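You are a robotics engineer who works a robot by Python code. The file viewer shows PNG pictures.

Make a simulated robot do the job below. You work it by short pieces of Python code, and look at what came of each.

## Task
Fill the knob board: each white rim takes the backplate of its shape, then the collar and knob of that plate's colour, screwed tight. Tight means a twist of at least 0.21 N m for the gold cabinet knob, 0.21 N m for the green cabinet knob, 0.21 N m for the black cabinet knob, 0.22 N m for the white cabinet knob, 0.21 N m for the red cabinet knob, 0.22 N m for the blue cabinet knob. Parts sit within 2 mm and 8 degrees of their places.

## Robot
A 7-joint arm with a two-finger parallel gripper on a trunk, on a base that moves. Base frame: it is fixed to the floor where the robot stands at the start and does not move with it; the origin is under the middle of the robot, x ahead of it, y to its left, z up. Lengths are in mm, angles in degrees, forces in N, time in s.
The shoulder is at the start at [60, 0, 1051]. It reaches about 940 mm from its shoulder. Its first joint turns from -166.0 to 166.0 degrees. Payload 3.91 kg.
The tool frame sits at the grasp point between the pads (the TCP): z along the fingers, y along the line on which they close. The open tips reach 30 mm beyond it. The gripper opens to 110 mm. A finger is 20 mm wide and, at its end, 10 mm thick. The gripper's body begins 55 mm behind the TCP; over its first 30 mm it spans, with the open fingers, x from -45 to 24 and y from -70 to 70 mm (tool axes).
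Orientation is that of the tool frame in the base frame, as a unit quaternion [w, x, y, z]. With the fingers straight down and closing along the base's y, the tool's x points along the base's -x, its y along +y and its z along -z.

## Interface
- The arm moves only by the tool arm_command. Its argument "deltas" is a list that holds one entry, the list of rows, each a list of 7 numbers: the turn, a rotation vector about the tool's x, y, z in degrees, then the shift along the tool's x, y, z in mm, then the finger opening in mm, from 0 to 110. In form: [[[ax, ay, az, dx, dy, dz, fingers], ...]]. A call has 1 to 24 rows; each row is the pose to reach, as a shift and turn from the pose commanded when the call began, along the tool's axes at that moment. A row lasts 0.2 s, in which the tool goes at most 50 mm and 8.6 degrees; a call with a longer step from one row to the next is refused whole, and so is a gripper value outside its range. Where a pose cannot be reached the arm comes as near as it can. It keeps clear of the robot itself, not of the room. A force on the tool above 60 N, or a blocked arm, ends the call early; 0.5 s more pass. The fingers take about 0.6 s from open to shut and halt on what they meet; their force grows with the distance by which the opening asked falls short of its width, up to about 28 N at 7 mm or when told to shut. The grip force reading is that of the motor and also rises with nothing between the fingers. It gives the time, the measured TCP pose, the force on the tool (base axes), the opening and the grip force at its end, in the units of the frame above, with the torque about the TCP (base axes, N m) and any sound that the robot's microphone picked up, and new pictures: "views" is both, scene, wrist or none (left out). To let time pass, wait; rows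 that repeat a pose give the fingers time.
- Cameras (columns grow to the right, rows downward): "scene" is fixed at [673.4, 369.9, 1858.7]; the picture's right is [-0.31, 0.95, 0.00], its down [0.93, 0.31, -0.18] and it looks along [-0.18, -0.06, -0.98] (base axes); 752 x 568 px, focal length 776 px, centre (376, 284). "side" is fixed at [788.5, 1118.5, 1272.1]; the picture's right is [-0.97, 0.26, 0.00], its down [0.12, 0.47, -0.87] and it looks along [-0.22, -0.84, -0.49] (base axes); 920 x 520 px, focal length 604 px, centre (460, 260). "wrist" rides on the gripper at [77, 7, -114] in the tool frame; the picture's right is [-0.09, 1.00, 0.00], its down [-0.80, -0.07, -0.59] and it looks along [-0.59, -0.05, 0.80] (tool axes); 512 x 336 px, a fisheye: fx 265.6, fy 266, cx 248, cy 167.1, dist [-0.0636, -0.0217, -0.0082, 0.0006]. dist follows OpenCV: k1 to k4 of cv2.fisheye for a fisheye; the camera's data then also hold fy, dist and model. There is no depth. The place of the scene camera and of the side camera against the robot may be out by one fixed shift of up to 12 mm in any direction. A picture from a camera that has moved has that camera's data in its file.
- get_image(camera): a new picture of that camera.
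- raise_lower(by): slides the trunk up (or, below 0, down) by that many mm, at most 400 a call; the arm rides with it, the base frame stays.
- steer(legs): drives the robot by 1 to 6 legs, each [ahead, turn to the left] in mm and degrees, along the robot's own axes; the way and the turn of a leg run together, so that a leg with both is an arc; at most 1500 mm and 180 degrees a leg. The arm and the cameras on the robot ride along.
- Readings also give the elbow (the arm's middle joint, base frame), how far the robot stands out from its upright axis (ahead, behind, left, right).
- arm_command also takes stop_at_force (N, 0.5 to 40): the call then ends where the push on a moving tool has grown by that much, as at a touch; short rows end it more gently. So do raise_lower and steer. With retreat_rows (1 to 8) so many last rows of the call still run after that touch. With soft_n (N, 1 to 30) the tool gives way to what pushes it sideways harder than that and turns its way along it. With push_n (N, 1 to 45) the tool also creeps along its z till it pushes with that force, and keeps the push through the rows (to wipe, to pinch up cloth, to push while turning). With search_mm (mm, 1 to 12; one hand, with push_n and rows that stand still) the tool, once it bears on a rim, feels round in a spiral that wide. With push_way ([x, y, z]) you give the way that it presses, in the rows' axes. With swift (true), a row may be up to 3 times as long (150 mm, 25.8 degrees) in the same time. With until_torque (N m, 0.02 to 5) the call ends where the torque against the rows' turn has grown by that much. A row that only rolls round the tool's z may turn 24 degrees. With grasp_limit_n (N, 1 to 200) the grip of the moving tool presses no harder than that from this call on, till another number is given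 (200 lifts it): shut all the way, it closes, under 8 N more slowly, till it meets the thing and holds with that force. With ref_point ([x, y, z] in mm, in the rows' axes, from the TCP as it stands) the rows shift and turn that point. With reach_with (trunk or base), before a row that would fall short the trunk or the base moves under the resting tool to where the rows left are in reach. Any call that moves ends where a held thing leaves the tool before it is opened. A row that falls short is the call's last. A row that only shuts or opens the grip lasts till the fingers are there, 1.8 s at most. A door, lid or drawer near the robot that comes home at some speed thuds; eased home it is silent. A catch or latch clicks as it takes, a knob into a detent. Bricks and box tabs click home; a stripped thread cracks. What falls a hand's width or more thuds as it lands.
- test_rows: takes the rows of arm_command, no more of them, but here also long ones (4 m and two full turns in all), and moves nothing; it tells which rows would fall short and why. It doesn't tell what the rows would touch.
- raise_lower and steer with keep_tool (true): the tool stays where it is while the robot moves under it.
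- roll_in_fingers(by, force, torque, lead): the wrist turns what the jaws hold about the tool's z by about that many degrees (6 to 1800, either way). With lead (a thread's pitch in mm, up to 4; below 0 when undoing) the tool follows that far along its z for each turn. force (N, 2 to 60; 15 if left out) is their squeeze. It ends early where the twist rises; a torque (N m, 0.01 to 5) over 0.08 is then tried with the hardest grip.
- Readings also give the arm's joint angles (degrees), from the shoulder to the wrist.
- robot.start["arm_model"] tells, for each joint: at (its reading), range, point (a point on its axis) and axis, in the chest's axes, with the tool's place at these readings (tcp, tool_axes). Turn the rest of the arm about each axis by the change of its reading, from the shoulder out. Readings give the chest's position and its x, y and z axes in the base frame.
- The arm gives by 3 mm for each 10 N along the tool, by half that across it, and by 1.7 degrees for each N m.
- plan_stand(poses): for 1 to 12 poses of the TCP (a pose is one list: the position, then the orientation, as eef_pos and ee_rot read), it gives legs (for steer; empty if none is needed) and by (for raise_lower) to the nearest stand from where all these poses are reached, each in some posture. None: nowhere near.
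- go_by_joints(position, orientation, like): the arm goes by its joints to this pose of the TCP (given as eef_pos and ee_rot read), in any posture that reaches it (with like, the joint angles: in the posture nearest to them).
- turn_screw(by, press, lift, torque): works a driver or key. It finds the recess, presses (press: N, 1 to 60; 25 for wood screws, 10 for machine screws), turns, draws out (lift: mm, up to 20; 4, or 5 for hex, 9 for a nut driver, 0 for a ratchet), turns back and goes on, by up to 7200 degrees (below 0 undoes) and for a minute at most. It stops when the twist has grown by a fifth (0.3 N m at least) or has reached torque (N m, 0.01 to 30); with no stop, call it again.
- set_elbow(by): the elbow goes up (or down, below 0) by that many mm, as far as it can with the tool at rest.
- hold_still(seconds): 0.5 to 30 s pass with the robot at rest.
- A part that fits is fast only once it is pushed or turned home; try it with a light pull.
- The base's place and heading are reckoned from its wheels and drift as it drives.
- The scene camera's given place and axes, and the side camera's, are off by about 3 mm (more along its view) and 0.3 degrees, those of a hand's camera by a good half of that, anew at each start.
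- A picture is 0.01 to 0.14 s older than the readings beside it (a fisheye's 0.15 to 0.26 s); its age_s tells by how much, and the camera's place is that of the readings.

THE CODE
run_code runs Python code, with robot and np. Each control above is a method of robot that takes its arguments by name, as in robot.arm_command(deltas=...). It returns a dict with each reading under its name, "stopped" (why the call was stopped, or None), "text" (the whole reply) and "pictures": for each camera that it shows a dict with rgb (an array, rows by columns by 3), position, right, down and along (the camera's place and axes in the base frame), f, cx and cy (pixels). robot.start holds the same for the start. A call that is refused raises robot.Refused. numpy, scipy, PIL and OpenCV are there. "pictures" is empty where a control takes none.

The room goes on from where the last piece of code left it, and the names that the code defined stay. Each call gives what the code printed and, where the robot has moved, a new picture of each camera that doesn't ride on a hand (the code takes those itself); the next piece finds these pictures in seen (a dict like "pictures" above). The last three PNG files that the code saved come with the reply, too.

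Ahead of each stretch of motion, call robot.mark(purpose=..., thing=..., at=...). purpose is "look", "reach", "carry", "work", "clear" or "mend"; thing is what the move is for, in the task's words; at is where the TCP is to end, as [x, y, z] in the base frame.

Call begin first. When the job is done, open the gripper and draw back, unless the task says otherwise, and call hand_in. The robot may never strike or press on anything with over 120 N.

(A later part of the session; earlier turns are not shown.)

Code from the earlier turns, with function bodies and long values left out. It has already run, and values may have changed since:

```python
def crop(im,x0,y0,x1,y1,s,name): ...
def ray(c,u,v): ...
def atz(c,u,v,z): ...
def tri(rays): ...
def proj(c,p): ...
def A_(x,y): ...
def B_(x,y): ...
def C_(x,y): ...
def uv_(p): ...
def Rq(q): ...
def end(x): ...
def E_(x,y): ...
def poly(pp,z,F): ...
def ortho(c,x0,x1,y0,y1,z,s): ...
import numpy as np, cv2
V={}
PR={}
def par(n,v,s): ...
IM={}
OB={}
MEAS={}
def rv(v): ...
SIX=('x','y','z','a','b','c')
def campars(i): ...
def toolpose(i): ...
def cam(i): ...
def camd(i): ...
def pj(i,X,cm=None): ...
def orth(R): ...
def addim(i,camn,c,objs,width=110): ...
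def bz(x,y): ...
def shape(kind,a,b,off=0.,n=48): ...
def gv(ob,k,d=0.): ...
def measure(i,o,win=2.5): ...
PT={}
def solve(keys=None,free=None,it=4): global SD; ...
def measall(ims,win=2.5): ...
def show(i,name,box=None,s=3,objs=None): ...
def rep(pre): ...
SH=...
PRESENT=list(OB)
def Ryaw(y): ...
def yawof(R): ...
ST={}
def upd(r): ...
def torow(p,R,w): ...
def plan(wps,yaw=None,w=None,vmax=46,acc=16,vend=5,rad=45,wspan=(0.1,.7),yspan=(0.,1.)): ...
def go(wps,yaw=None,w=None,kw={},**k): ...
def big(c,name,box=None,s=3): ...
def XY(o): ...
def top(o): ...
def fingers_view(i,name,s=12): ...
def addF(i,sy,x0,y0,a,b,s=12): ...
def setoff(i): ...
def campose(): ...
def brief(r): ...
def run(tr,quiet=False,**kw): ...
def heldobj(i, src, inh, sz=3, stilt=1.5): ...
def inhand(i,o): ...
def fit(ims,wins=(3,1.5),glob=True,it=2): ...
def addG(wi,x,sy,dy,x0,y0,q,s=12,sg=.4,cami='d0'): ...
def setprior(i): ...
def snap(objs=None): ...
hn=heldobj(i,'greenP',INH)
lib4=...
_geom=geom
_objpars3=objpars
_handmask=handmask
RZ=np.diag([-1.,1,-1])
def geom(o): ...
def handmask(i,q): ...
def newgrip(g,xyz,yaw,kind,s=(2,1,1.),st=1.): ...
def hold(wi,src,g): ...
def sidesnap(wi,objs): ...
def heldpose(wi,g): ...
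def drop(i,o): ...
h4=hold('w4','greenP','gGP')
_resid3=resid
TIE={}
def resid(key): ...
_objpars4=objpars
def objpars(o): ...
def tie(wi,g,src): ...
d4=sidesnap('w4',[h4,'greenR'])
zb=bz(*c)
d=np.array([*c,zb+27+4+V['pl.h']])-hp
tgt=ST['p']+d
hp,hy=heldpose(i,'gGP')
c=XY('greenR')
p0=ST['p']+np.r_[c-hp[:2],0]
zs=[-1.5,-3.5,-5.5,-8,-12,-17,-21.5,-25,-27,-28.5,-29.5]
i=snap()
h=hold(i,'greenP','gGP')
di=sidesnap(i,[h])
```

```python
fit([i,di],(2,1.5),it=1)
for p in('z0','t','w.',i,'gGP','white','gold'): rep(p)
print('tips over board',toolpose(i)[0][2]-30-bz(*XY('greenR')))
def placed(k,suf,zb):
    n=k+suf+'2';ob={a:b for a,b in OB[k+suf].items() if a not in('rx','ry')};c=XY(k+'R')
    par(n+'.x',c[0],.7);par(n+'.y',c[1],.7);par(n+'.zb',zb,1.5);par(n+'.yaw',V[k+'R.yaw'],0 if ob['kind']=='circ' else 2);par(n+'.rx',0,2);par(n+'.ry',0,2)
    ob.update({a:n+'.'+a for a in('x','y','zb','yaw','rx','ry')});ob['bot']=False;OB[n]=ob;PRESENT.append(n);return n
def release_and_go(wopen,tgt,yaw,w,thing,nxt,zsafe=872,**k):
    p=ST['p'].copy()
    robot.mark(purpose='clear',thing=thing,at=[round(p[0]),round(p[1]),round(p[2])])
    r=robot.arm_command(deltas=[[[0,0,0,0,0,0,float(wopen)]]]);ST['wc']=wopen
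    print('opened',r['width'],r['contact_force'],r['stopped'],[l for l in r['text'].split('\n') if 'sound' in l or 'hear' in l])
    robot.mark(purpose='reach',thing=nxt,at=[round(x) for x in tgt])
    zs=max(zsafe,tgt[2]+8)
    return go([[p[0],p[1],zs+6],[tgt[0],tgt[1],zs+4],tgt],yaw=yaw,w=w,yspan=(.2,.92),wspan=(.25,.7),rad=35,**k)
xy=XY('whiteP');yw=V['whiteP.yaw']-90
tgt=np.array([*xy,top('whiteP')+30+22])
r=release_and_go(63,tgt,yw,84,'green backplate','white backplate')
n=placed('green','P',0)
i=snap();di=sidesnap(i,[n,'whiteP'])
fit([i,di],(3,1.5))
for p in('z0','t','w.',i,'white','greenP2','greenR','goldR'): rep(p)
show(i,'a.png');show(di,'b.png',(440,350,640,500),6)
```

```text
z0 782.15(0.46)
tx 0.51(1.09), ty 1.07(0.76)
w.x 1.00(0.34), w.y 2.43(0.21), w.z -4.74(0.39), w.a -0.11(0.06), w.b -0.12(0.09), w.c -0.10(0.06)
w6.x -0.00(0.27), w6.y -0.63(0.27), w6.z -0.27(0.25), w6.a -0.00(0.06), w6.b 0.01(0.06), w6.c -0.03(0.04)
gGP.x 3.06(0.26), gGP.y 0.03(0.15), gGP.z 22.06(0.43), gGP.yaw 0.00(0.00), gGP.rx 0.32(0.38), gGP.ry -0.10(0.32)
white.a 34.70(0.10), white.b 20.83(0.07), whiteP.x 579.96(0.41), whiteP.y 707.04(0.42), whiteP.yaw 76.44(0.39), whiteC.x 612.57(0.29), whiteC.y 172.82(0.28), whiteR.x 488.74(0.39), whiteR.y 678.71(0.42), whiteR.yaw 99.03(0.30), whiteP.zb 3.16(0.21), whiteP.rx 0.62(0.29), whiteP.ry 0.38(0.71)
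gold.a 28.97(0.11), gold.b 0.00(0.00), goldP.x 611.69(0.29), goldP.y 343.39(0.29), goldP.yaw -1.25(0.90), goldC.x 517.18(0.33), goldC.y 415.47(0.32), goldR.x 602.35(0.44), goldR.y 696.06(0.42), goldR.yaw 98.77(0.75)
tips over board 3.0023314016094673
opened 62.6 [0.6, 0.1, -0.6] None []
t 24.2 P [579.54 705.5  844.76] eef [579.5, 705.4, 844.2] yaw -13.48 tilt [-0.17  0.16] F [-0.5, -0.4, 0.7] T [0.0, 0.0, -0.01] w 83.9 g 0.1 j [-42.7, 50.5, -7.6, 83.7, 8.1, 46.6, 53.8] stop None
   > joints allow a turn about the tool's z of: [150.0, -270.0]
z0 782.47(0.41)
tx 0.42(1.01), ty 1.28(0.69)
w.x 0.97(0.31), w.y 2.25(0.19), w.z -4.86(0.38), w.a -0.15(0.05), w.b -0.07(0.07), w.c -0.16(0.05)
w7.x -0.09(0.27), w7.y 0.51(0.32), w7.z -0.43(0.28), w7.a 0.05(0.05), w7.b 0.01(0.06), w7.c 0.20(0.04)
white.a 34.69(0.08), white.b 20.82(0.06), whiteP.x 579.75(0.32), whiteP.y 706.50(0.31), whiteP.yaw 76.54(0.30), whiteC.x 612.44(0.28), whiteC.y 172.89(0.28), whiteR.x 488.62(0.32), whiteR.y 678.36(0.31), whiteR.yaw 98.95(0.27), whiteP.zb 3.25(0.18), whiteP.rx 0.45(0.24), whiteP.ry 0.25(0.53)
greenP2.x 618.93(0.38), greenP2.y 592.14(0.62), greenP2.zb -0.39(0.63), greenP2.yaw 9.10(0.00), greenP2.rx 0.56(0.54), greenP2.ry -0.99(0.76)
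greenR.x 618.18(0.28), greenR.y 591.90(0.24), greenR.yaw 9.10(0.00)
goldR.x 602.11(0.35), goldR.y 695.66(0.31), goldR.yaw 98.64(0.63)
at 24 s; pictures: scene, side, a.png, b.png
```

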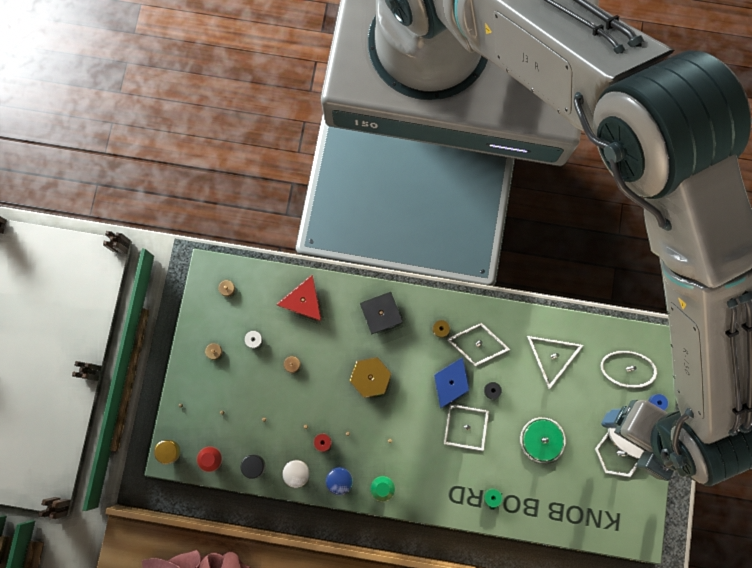

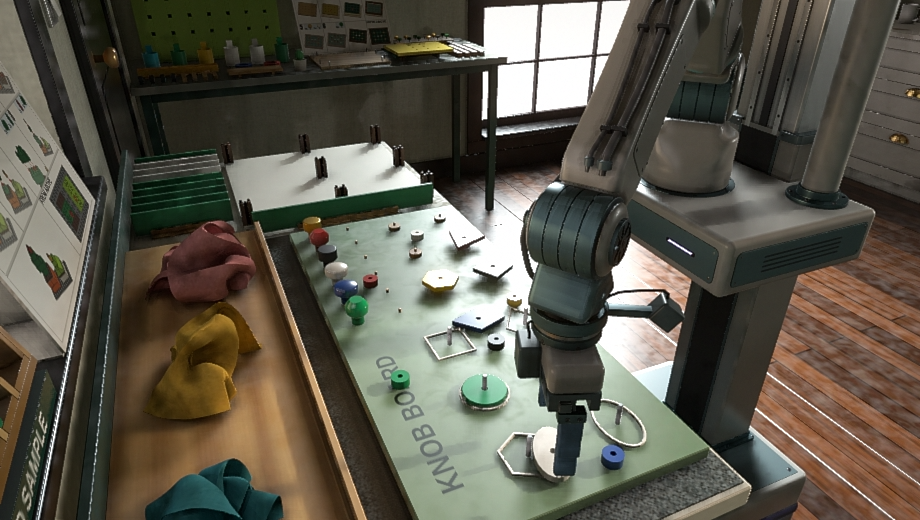

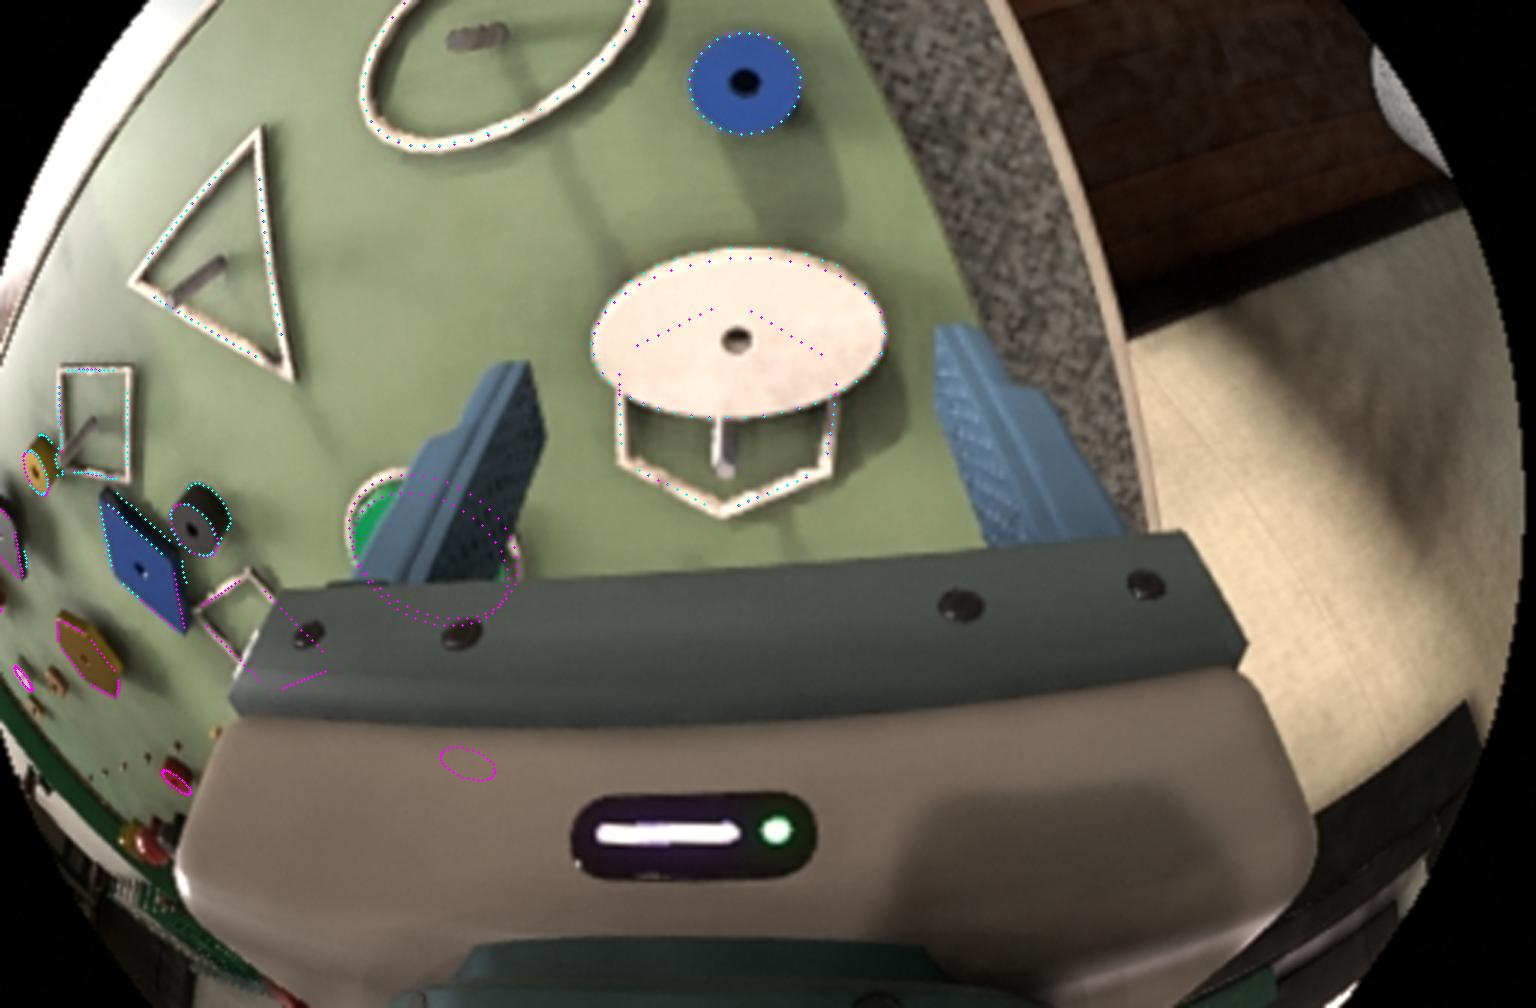

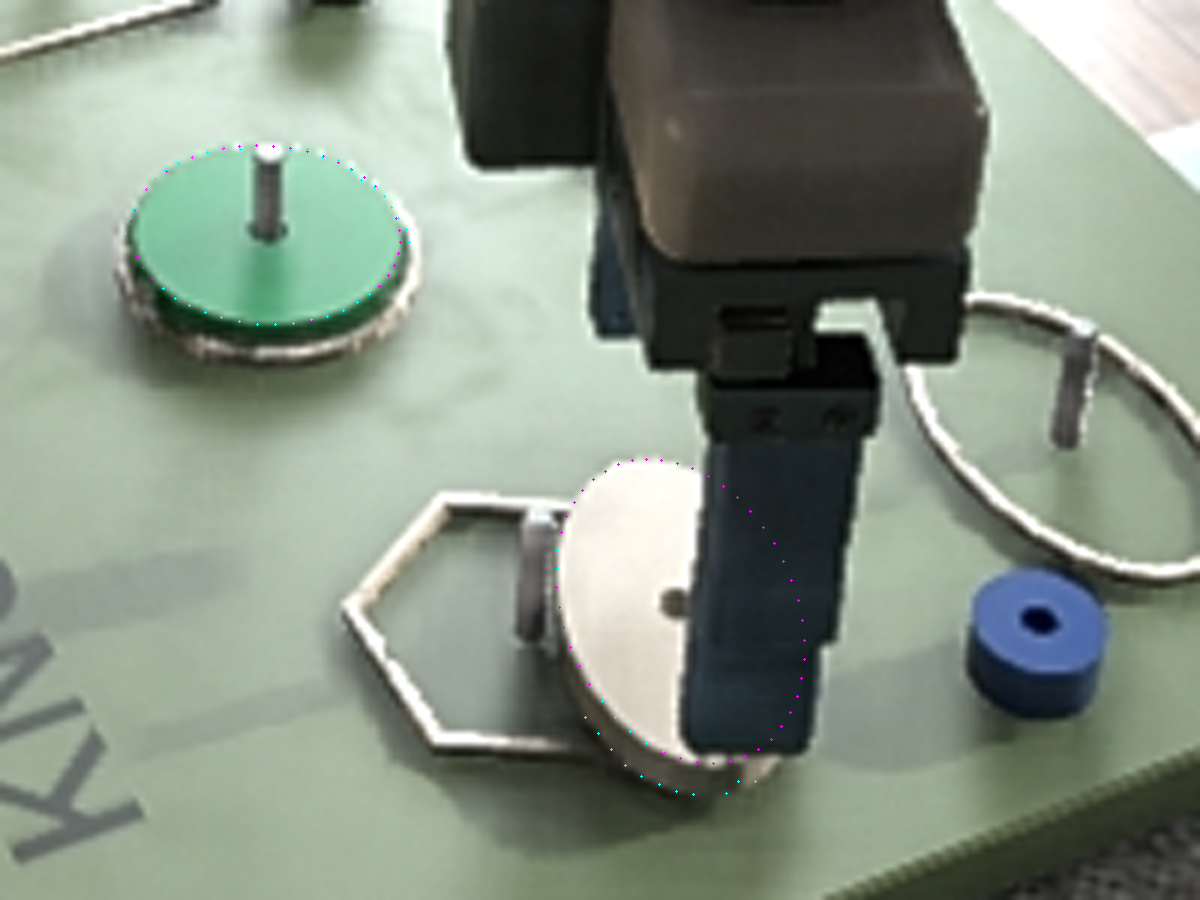

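```python
def grasp(i,o,depth,yaw,wopen,thing,off=(0,0),**kw):
    tp,tR=toolpose(i);R=Ryaw(yaw)
    true=np.array([*XY(o),top(o)+30-depth])-R@np.array([off[0],off[1],0]);tgt=ST['p']+true-tp
    y=yaw+ST['yaw']-(ST['yaw']+(yawof(tR)-ST['yaw']+180)%360-180)
    robot.mark(purpose='reach',thing=thing,at=[round(x) for x in tgt])
    dz=ST['p'][2]-tgt[2]
    tr=plan([tgt+[0,0,dz*.55],tgt],yaw=y,w=wopen,vmax=15,vend=2.5,acc=7,yspan=(0,.5))+[(tgt,y,0)]
    print('target',tgt.round(1),len(tr))
    return run(tr,**kw)
def gripfit(src,g,side=True,wins=(3,1.5),s=(2,1,1.5),st=1.):
    PRESENT.remove(src);i=snap();ih,yw=inhand(i,src);yw=(yw+180)%360-180
    newgrip(g,[ih[0],0 if not src.startswith('redP') else ih[1],ih[2]],yw,OB[src]['kind'],s,st);h=hold(i,src,g);tie(i,g,src)
    ims=[i]
    if side: ims.append(sidesnap(i,[h]))
    fit(ims,wins,it=2);rep(g);rep(i);return i
r=grasp(i,'whiteP',5.5,V['whiteP.yaw']-90,81,'white backplate')
i=gripfit('whiteP','gWP')
show(i,'a.png',(160,60,340,190),7)
```

```text
target [579.8 706.  818.5] 6
t 26.4 P [580.13 705.99 819.18] eef [579.3, 706.7, 818.3] yaw -13.56 tilt [0.13 0.05] F [0.4, 0.1, -0.7] T [-0.03, -0.01, 0.02] w 68.9 g 28.2 j [-42.5, 52.9, -7.2, 83.8, 8.5, 43.8, 53.5] stop None
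   > joints allow a turn about the tool's z of: [150.0, -270.0]
gWP.x -0.44(0.26), gWP.y -0.05(0.26), gWP.z 25.23(0.45), gWP.yaw 90.71(0.67), gWP.rx 0.01(0.62), gWP.ry -1.32(0.62)
w8.x -0.75(0.24), w8.y 0.39(0.27), w8.z -0.27(0.27), w8.a 0.04(0.05), w8.b 0.02(0.06), w8.c -0.10(0.04)
at 26 s; pictures: scene, side, a.png
```

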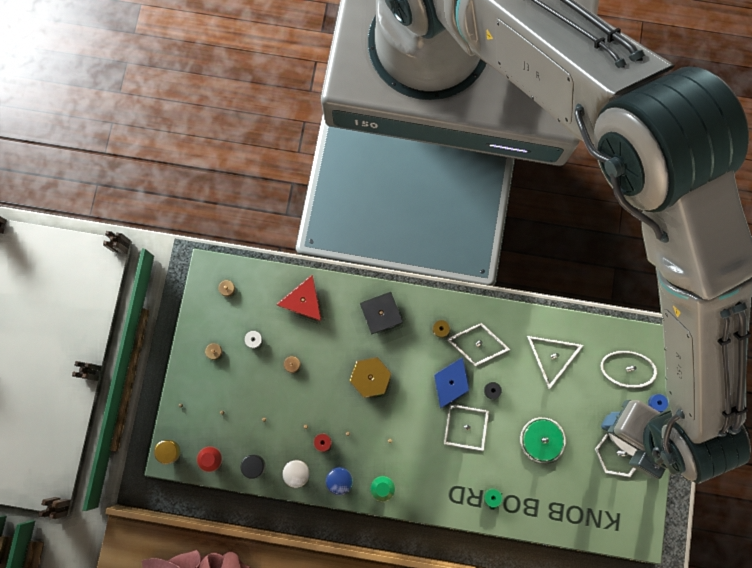

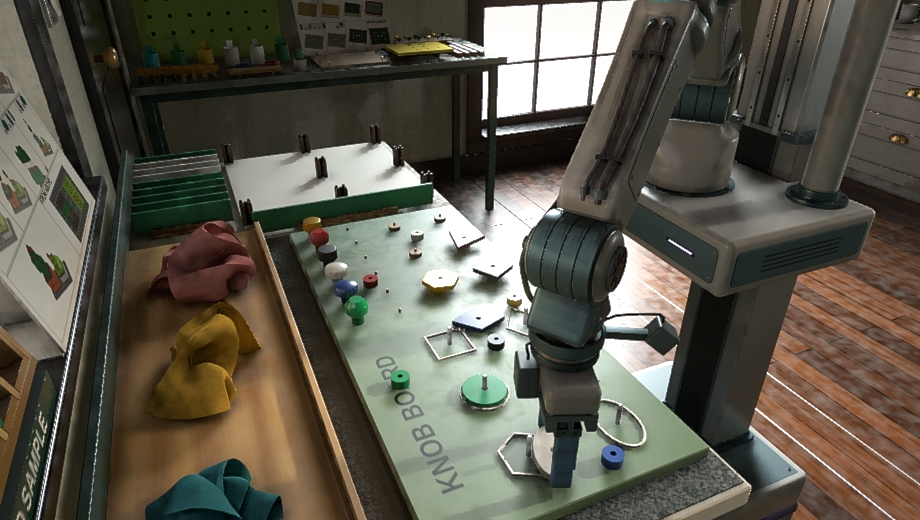

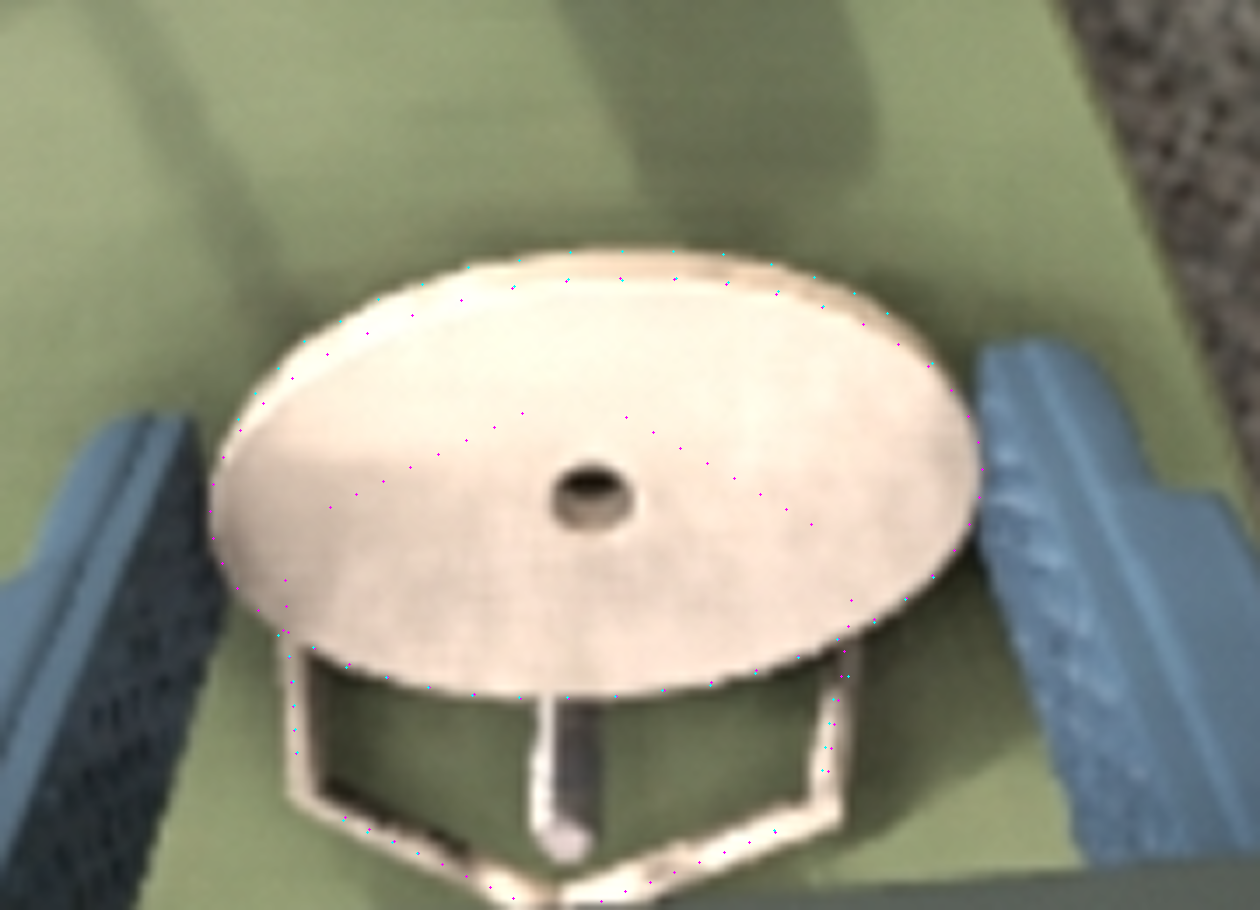

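```python
STUD=26.5
def carry(k,g,hgt,yaw,thing,away=(0,0),zsafe=868,gap=4.5,pre=None):
    c=XY(k+'R');R=Ryaw(yaw);ih=np.array([V[g+'.x'],V[g+'.y'],V[g+'.z']])
    tgt=np.array([*c,bz(*c)+STUD+gap+hgt])-R@ih
    robot.mark(purpose='carry',thing=thing,at=[round(x) for x in tgt])
    p=ST['p'];zs=max(zsafe,tgt[2]+25)
    tr=plan([[p[0]+away[0],p[1]+away[1],zs+5],[tgt[0],tgt[1],zs+5],tgt],yaw=yaw,yspan=(.15,.88),rad=24,vend=2.5,acc=14)
    print('rows',len(tr),'target',tgt.round(1))
    return run(tr)
def look(src,g,k,extra=(),side=True):
    i=snap();h=hold(i,src,g);ims=[i]
    if side: ims.append(sidesnap(i,[h,k+'R']+list(extra)))
    fit(ims,(3,1.5),it=2);hp,hy=heldpose(i,g);c=XY(k+'R')
    rep(g);rep(i);rep(k+'R');rep('w.')
    print('to stud',(c-hp[:2]).round(2),'top over board %.1f'%(hp[2]-bz(*c)),'yaw err',round(V[k+'R.yaw']-hy,2))
    q=pj('d0',hp)[0].astype(int)
    if side: show(ims[1],'a.png',(max(0,q[0]-50),q[1]-40,q[0]+50,min(520,q[1]+60)),9)
    show(i,'b.png',(170,50,330,190),7)
    return i
r=carry('white','gWP',V['pl.h'],V['whiteR.yaw']-V['gWP.yaw'],'white backplate',away=(-6,1.5))
i=look('whiteP','gWP','white')
```

```text
rows 8 target [488.3 678.4 846.4]
t 28.3 P [487.4  678.93 845.48] eef [486.8, 678.0, 845.1] yaw 8.15 tilt [ 0.07 -0.28] F [-0.5, 0.4, 0.2] T [0.01, -0.01, -0.01] w 68.9 g 27.8 j [-45.1, 40.9, -2.5, 103.8, 2.7, 35.2, 40.9] stop None
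   > joints allow a turn about the tool's z of: [180.0, -260.0]
gWP.x -0.37(0.24), gWP.y -0.04(0.21), gWP.z 25.09(0.43), gWP.yaw 90.20(0.48), gWP.rx -0.45(0.47), gWP.ry -1.29(0.56)
w9.x -0.25(0.24), w9.y -0.31(0.24), w9.z 0.54(0.26), w9.a -0.02(0.05), w9.b 0.01(0.07), w9.c -0.13(0.04)
whiteR.x 488.69(0.27), whiteR.y 678.33(0.24), whiteR.yaw 98.83(0.22)
w.x 0.97(0.28), w.y 2.38(0.17), w.z -4.92(0.36), w.a -0.13(0.04), w.b -0.06(0.07), w.c -0.11(0.04)
to stud [ 1.05 -0.33] top over board 38.4 yaw err 0.61
at 28 s; pictures: scene, side, a.png, b.png
```

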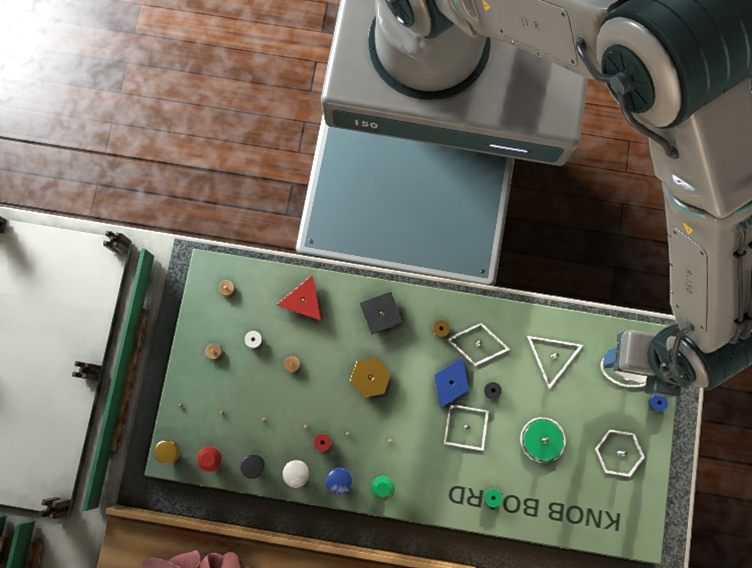

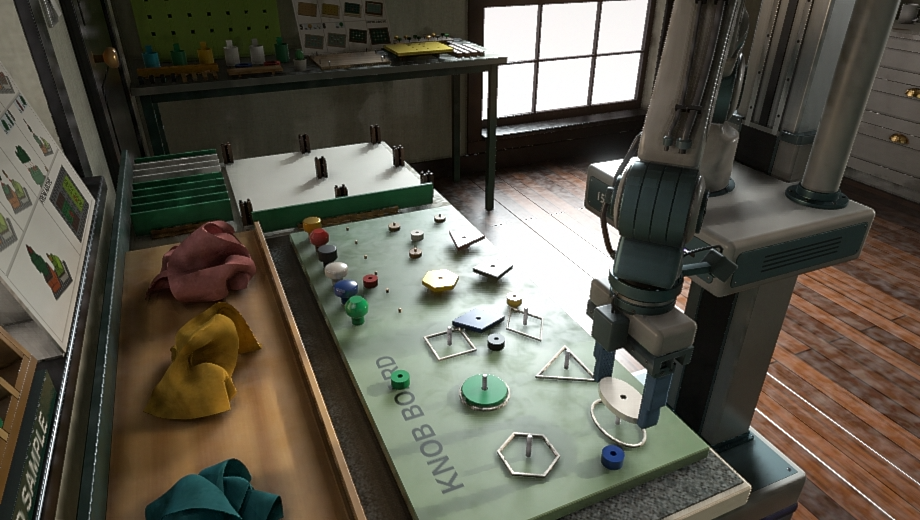

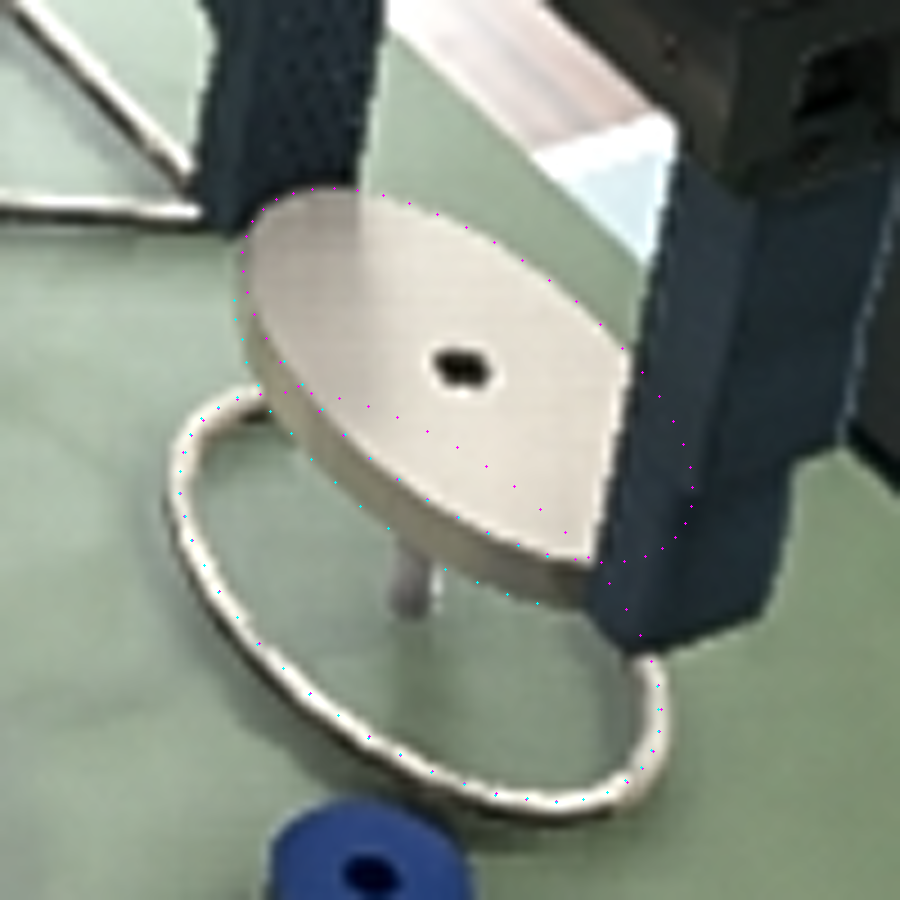

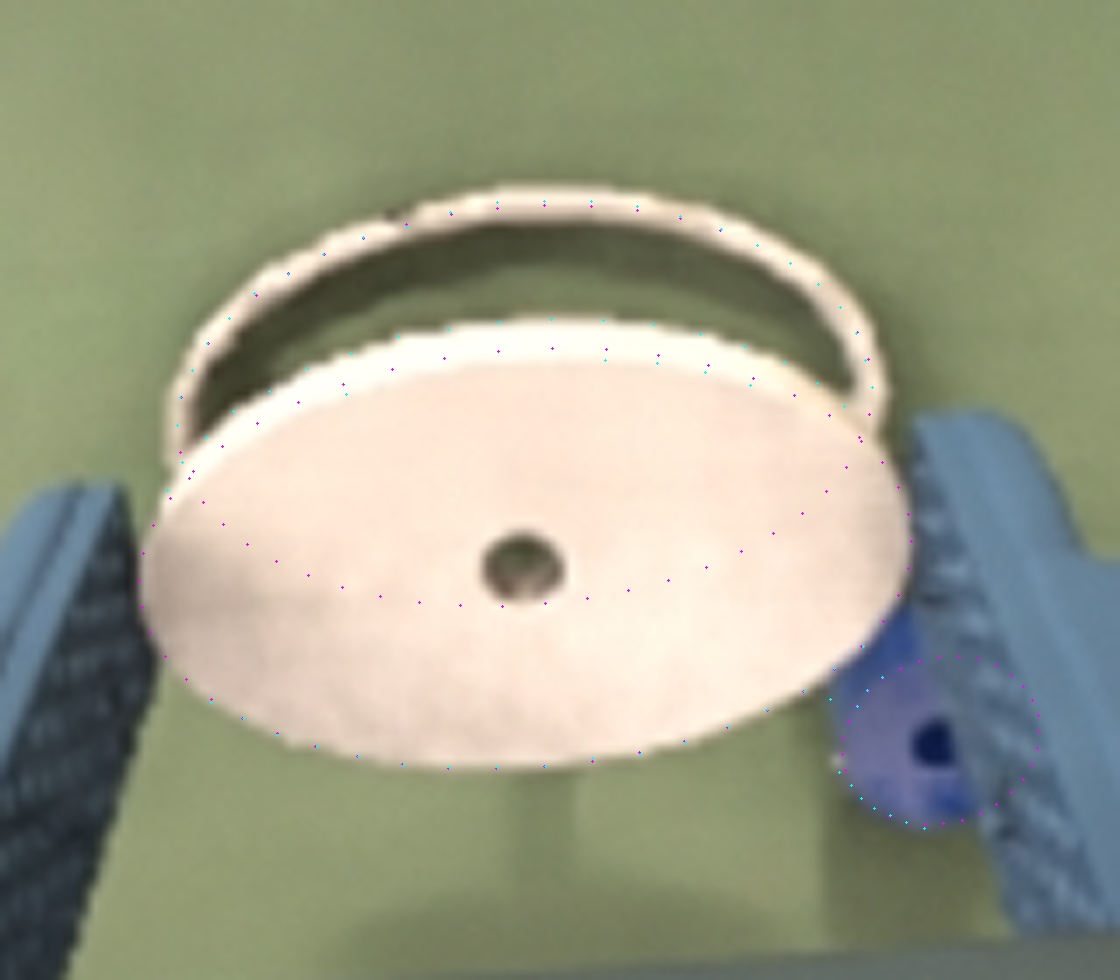

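```python
def lower(i,g,k,topend,thing,yawfix=True,over=1.6,F=4):
    hp,hy=heldpose(i,g);c=XY(k+'R')
    p0=ST['p']+np.r_[c-hp[:2],0];y=ST['yaw']
    if yawfix:
        per={'tri':120,'sq':90,'hex':60}.get(SH[k][0],180);y+=(V[k+'R.yaw']-hy+per/2)%per-per/2
    D=hp[2]-bz(*c)-topend
    robot.mark(purpose='carry',thing=thing,at=[round(p0[0]),round(p0[1]),round(p0[2]-D)])
    zs=[1.2,3,5,7.5]
    while zs[-1]<D-7: zs.append(min(zs[-1]+5,D-4))
    zs+=[z for z in(D-2,D-.4,D+over) if z>zs[-1]+.5]
    z0=ST['p'][2]
    r=run([(p0-[0,0,z],y,0) for z in zs],stop_at_force=F)
    print('went down %.1f of %.1f'%(z0-ST['p'][2],D))
    return r
r=lower(i,'gWP','white',max(V['pl.h'],3+30-V['gWP.z']),'white backplate')
big(ST['c'],'a.png',(170,50,330,190),7);big(robot.get_image(camera='side')['pictures']['side'],'b.png',(570,370,670,470),9)
```

```text
t 31.2 P [489.91 678.79 814.77] eef [489.0, 678.2, 815.8] yaw 8.79 tilt [-0.08  0.09] F [-0.1, -0.3, 1.1] T [0.02, 0.02, 0.0] w 68.9 g 28.1 j [-44.4, 44.5, -2.0, 103.2, 2.8, 32.5, 39.9] stop stopped in row 11: the force on the tool changed by as much as was asked; the commanded pose now lies on the row's line, as far along as the tool got
   > joints allow a turn about the tool's z of: [180.0, -260.0]
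   > stopped in row 11: the force on the tool changed by as much as was asked; the commanded pose now lies on the row's line, as far along as the tool got
went down 30.7 of 30.5
at 31 s; pictures: scene, side, a.png, b.png
```

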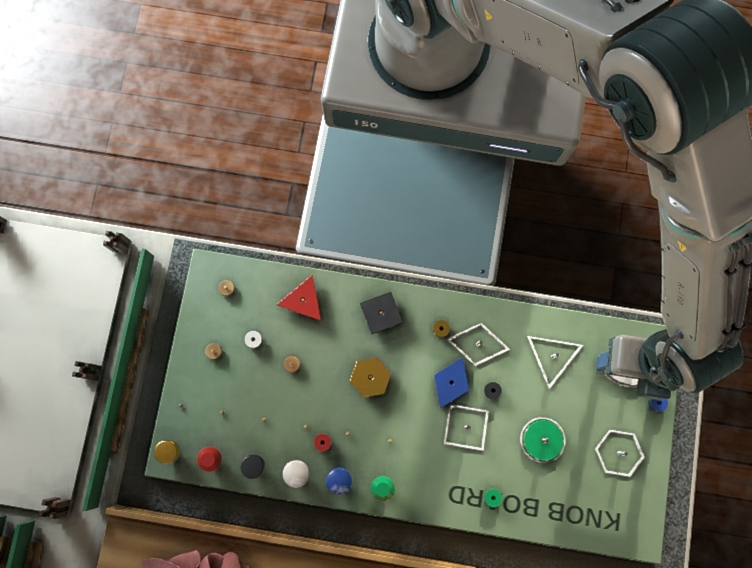

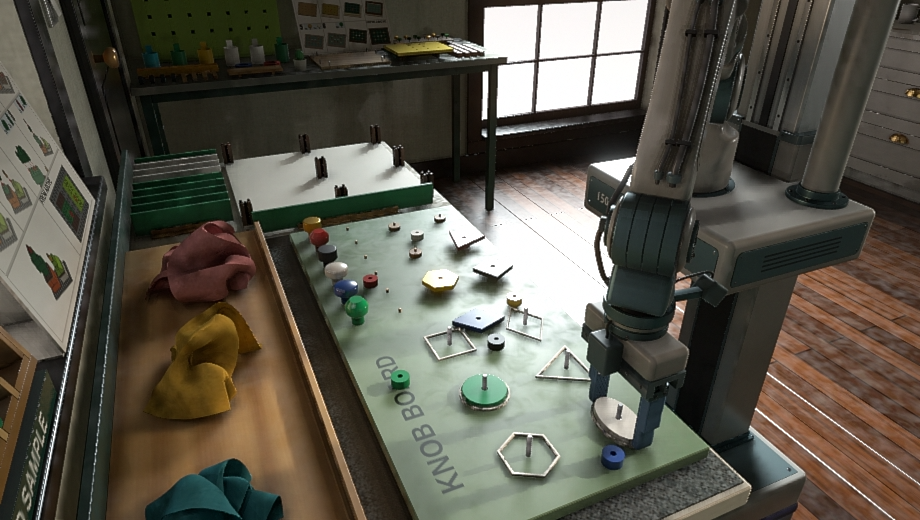

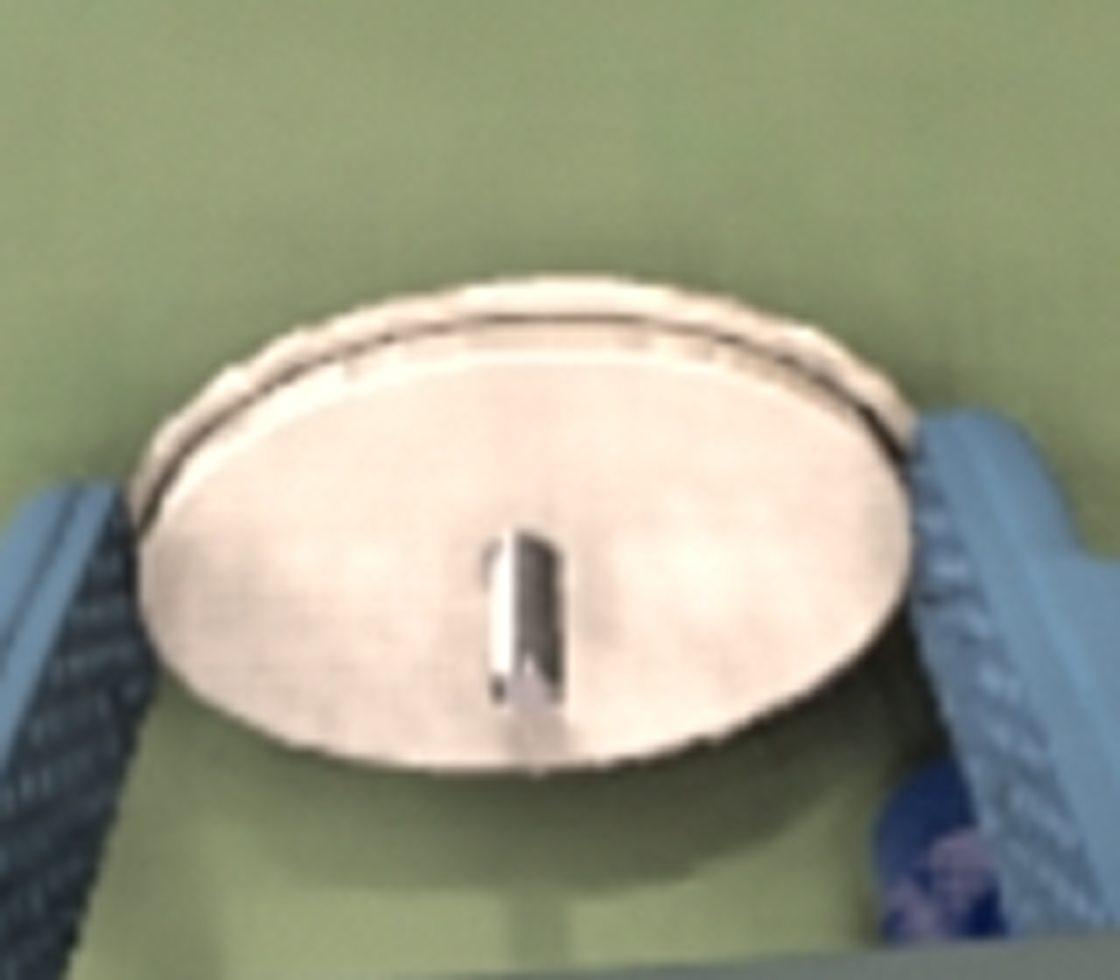

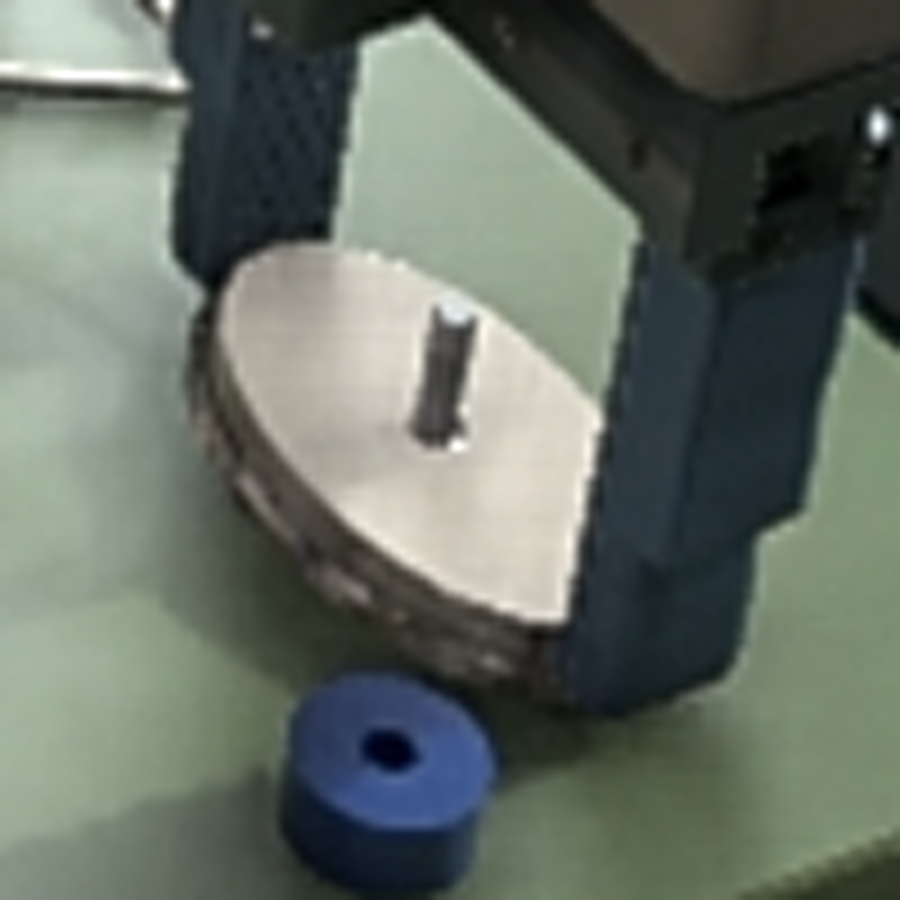

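```python
nrm=np.degrees(np.arctan2(V['blue.a'],V['blue.b']))
xy=XY('blueP');yw=V['blueP.yaw']+180-nrm-90;print(xy,yw,XY('blackC'))
tgt=np.array([*xy,top('blueP')+30+24])
r=release_and_go(79,tgt,yw,56,'white backplate','blue backplate')
n=placed('white','P',0)
i=snap();di=sidesnap(i,[n,'goldR'])
fit([i,di],(3,1.5))
for p in('z0','t','w.',i,'blue','whiteP2','whiteR','blackC'): rep(p)
show(i,'a.png');show(di,'b.png',(440,350,680,500),6)
```

```text
[583.09665753 451.01139104] 27.552179224454804 [576.20324207 507.75856406]
opened 78.9 [1.8, 0.4, -0.8] None []
t 34.4 P [580.75 450.04 844.37] eef [581.7, 449.7, 844.2] yaw 27.78 tilt [0.26 0.05] F [0.5, 0.2, -0.1] T [0.0, 0.0, 0.02] w 56.2 g 0.2 j [-11.9, 35.2, 2.7, 116.7, -3.0, 28.0, -3.0] stop None
   > joints allow a turn about the tool's z of: [230.0, -220.0]
z0 782.41(0.37)
tx 0.46(0.91), ty 1.11(0.62)
w.x 1.04(0.27), w.y 2.51(0.17), w.z -5.00(0.35), w.a -0.11(0.04), w.b -0.07(0.06), w.c -0.05(0.04)
w10.x 0.48(0.18), w10.y -0.22(0.20), w10.z 0.14(0.19), w10.a -0.01(0.05), w10.b -0.04(0.06), w10.c -0.35(0.04)
blue.a 37.74(0.17), blue.b 25.69(0.11), blueP.x 583.24(0.23), blueP.y 450.97(0.20), blueP.yaw -6.52(0.25), blueC.x 521.66(0.27), blueC.y 727.36(0.24), blueR.x 520.62(0.22), blueR.y 470.52(0.21), blueR.yaw 98.98(0.21)
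whiteP2.x 488.60(0.31), whiteP2.y 678.18(0.30), whiteP2.zb -0.06(0.23), whiteP2.yaw 99.67(0.87), whiteP2.rx 0.15(0.35), whiteP2.ry 0.51(0.71)
whiteR.x 488.63(0.25), whiteR.y 678.38(0.23), whiteR.yaw 98.82(0.22)
blackC.x 576.13(0.22), blackC.y 507.76(0.20)
at 34 s; pictures: scene, side, a.png, b.png
```

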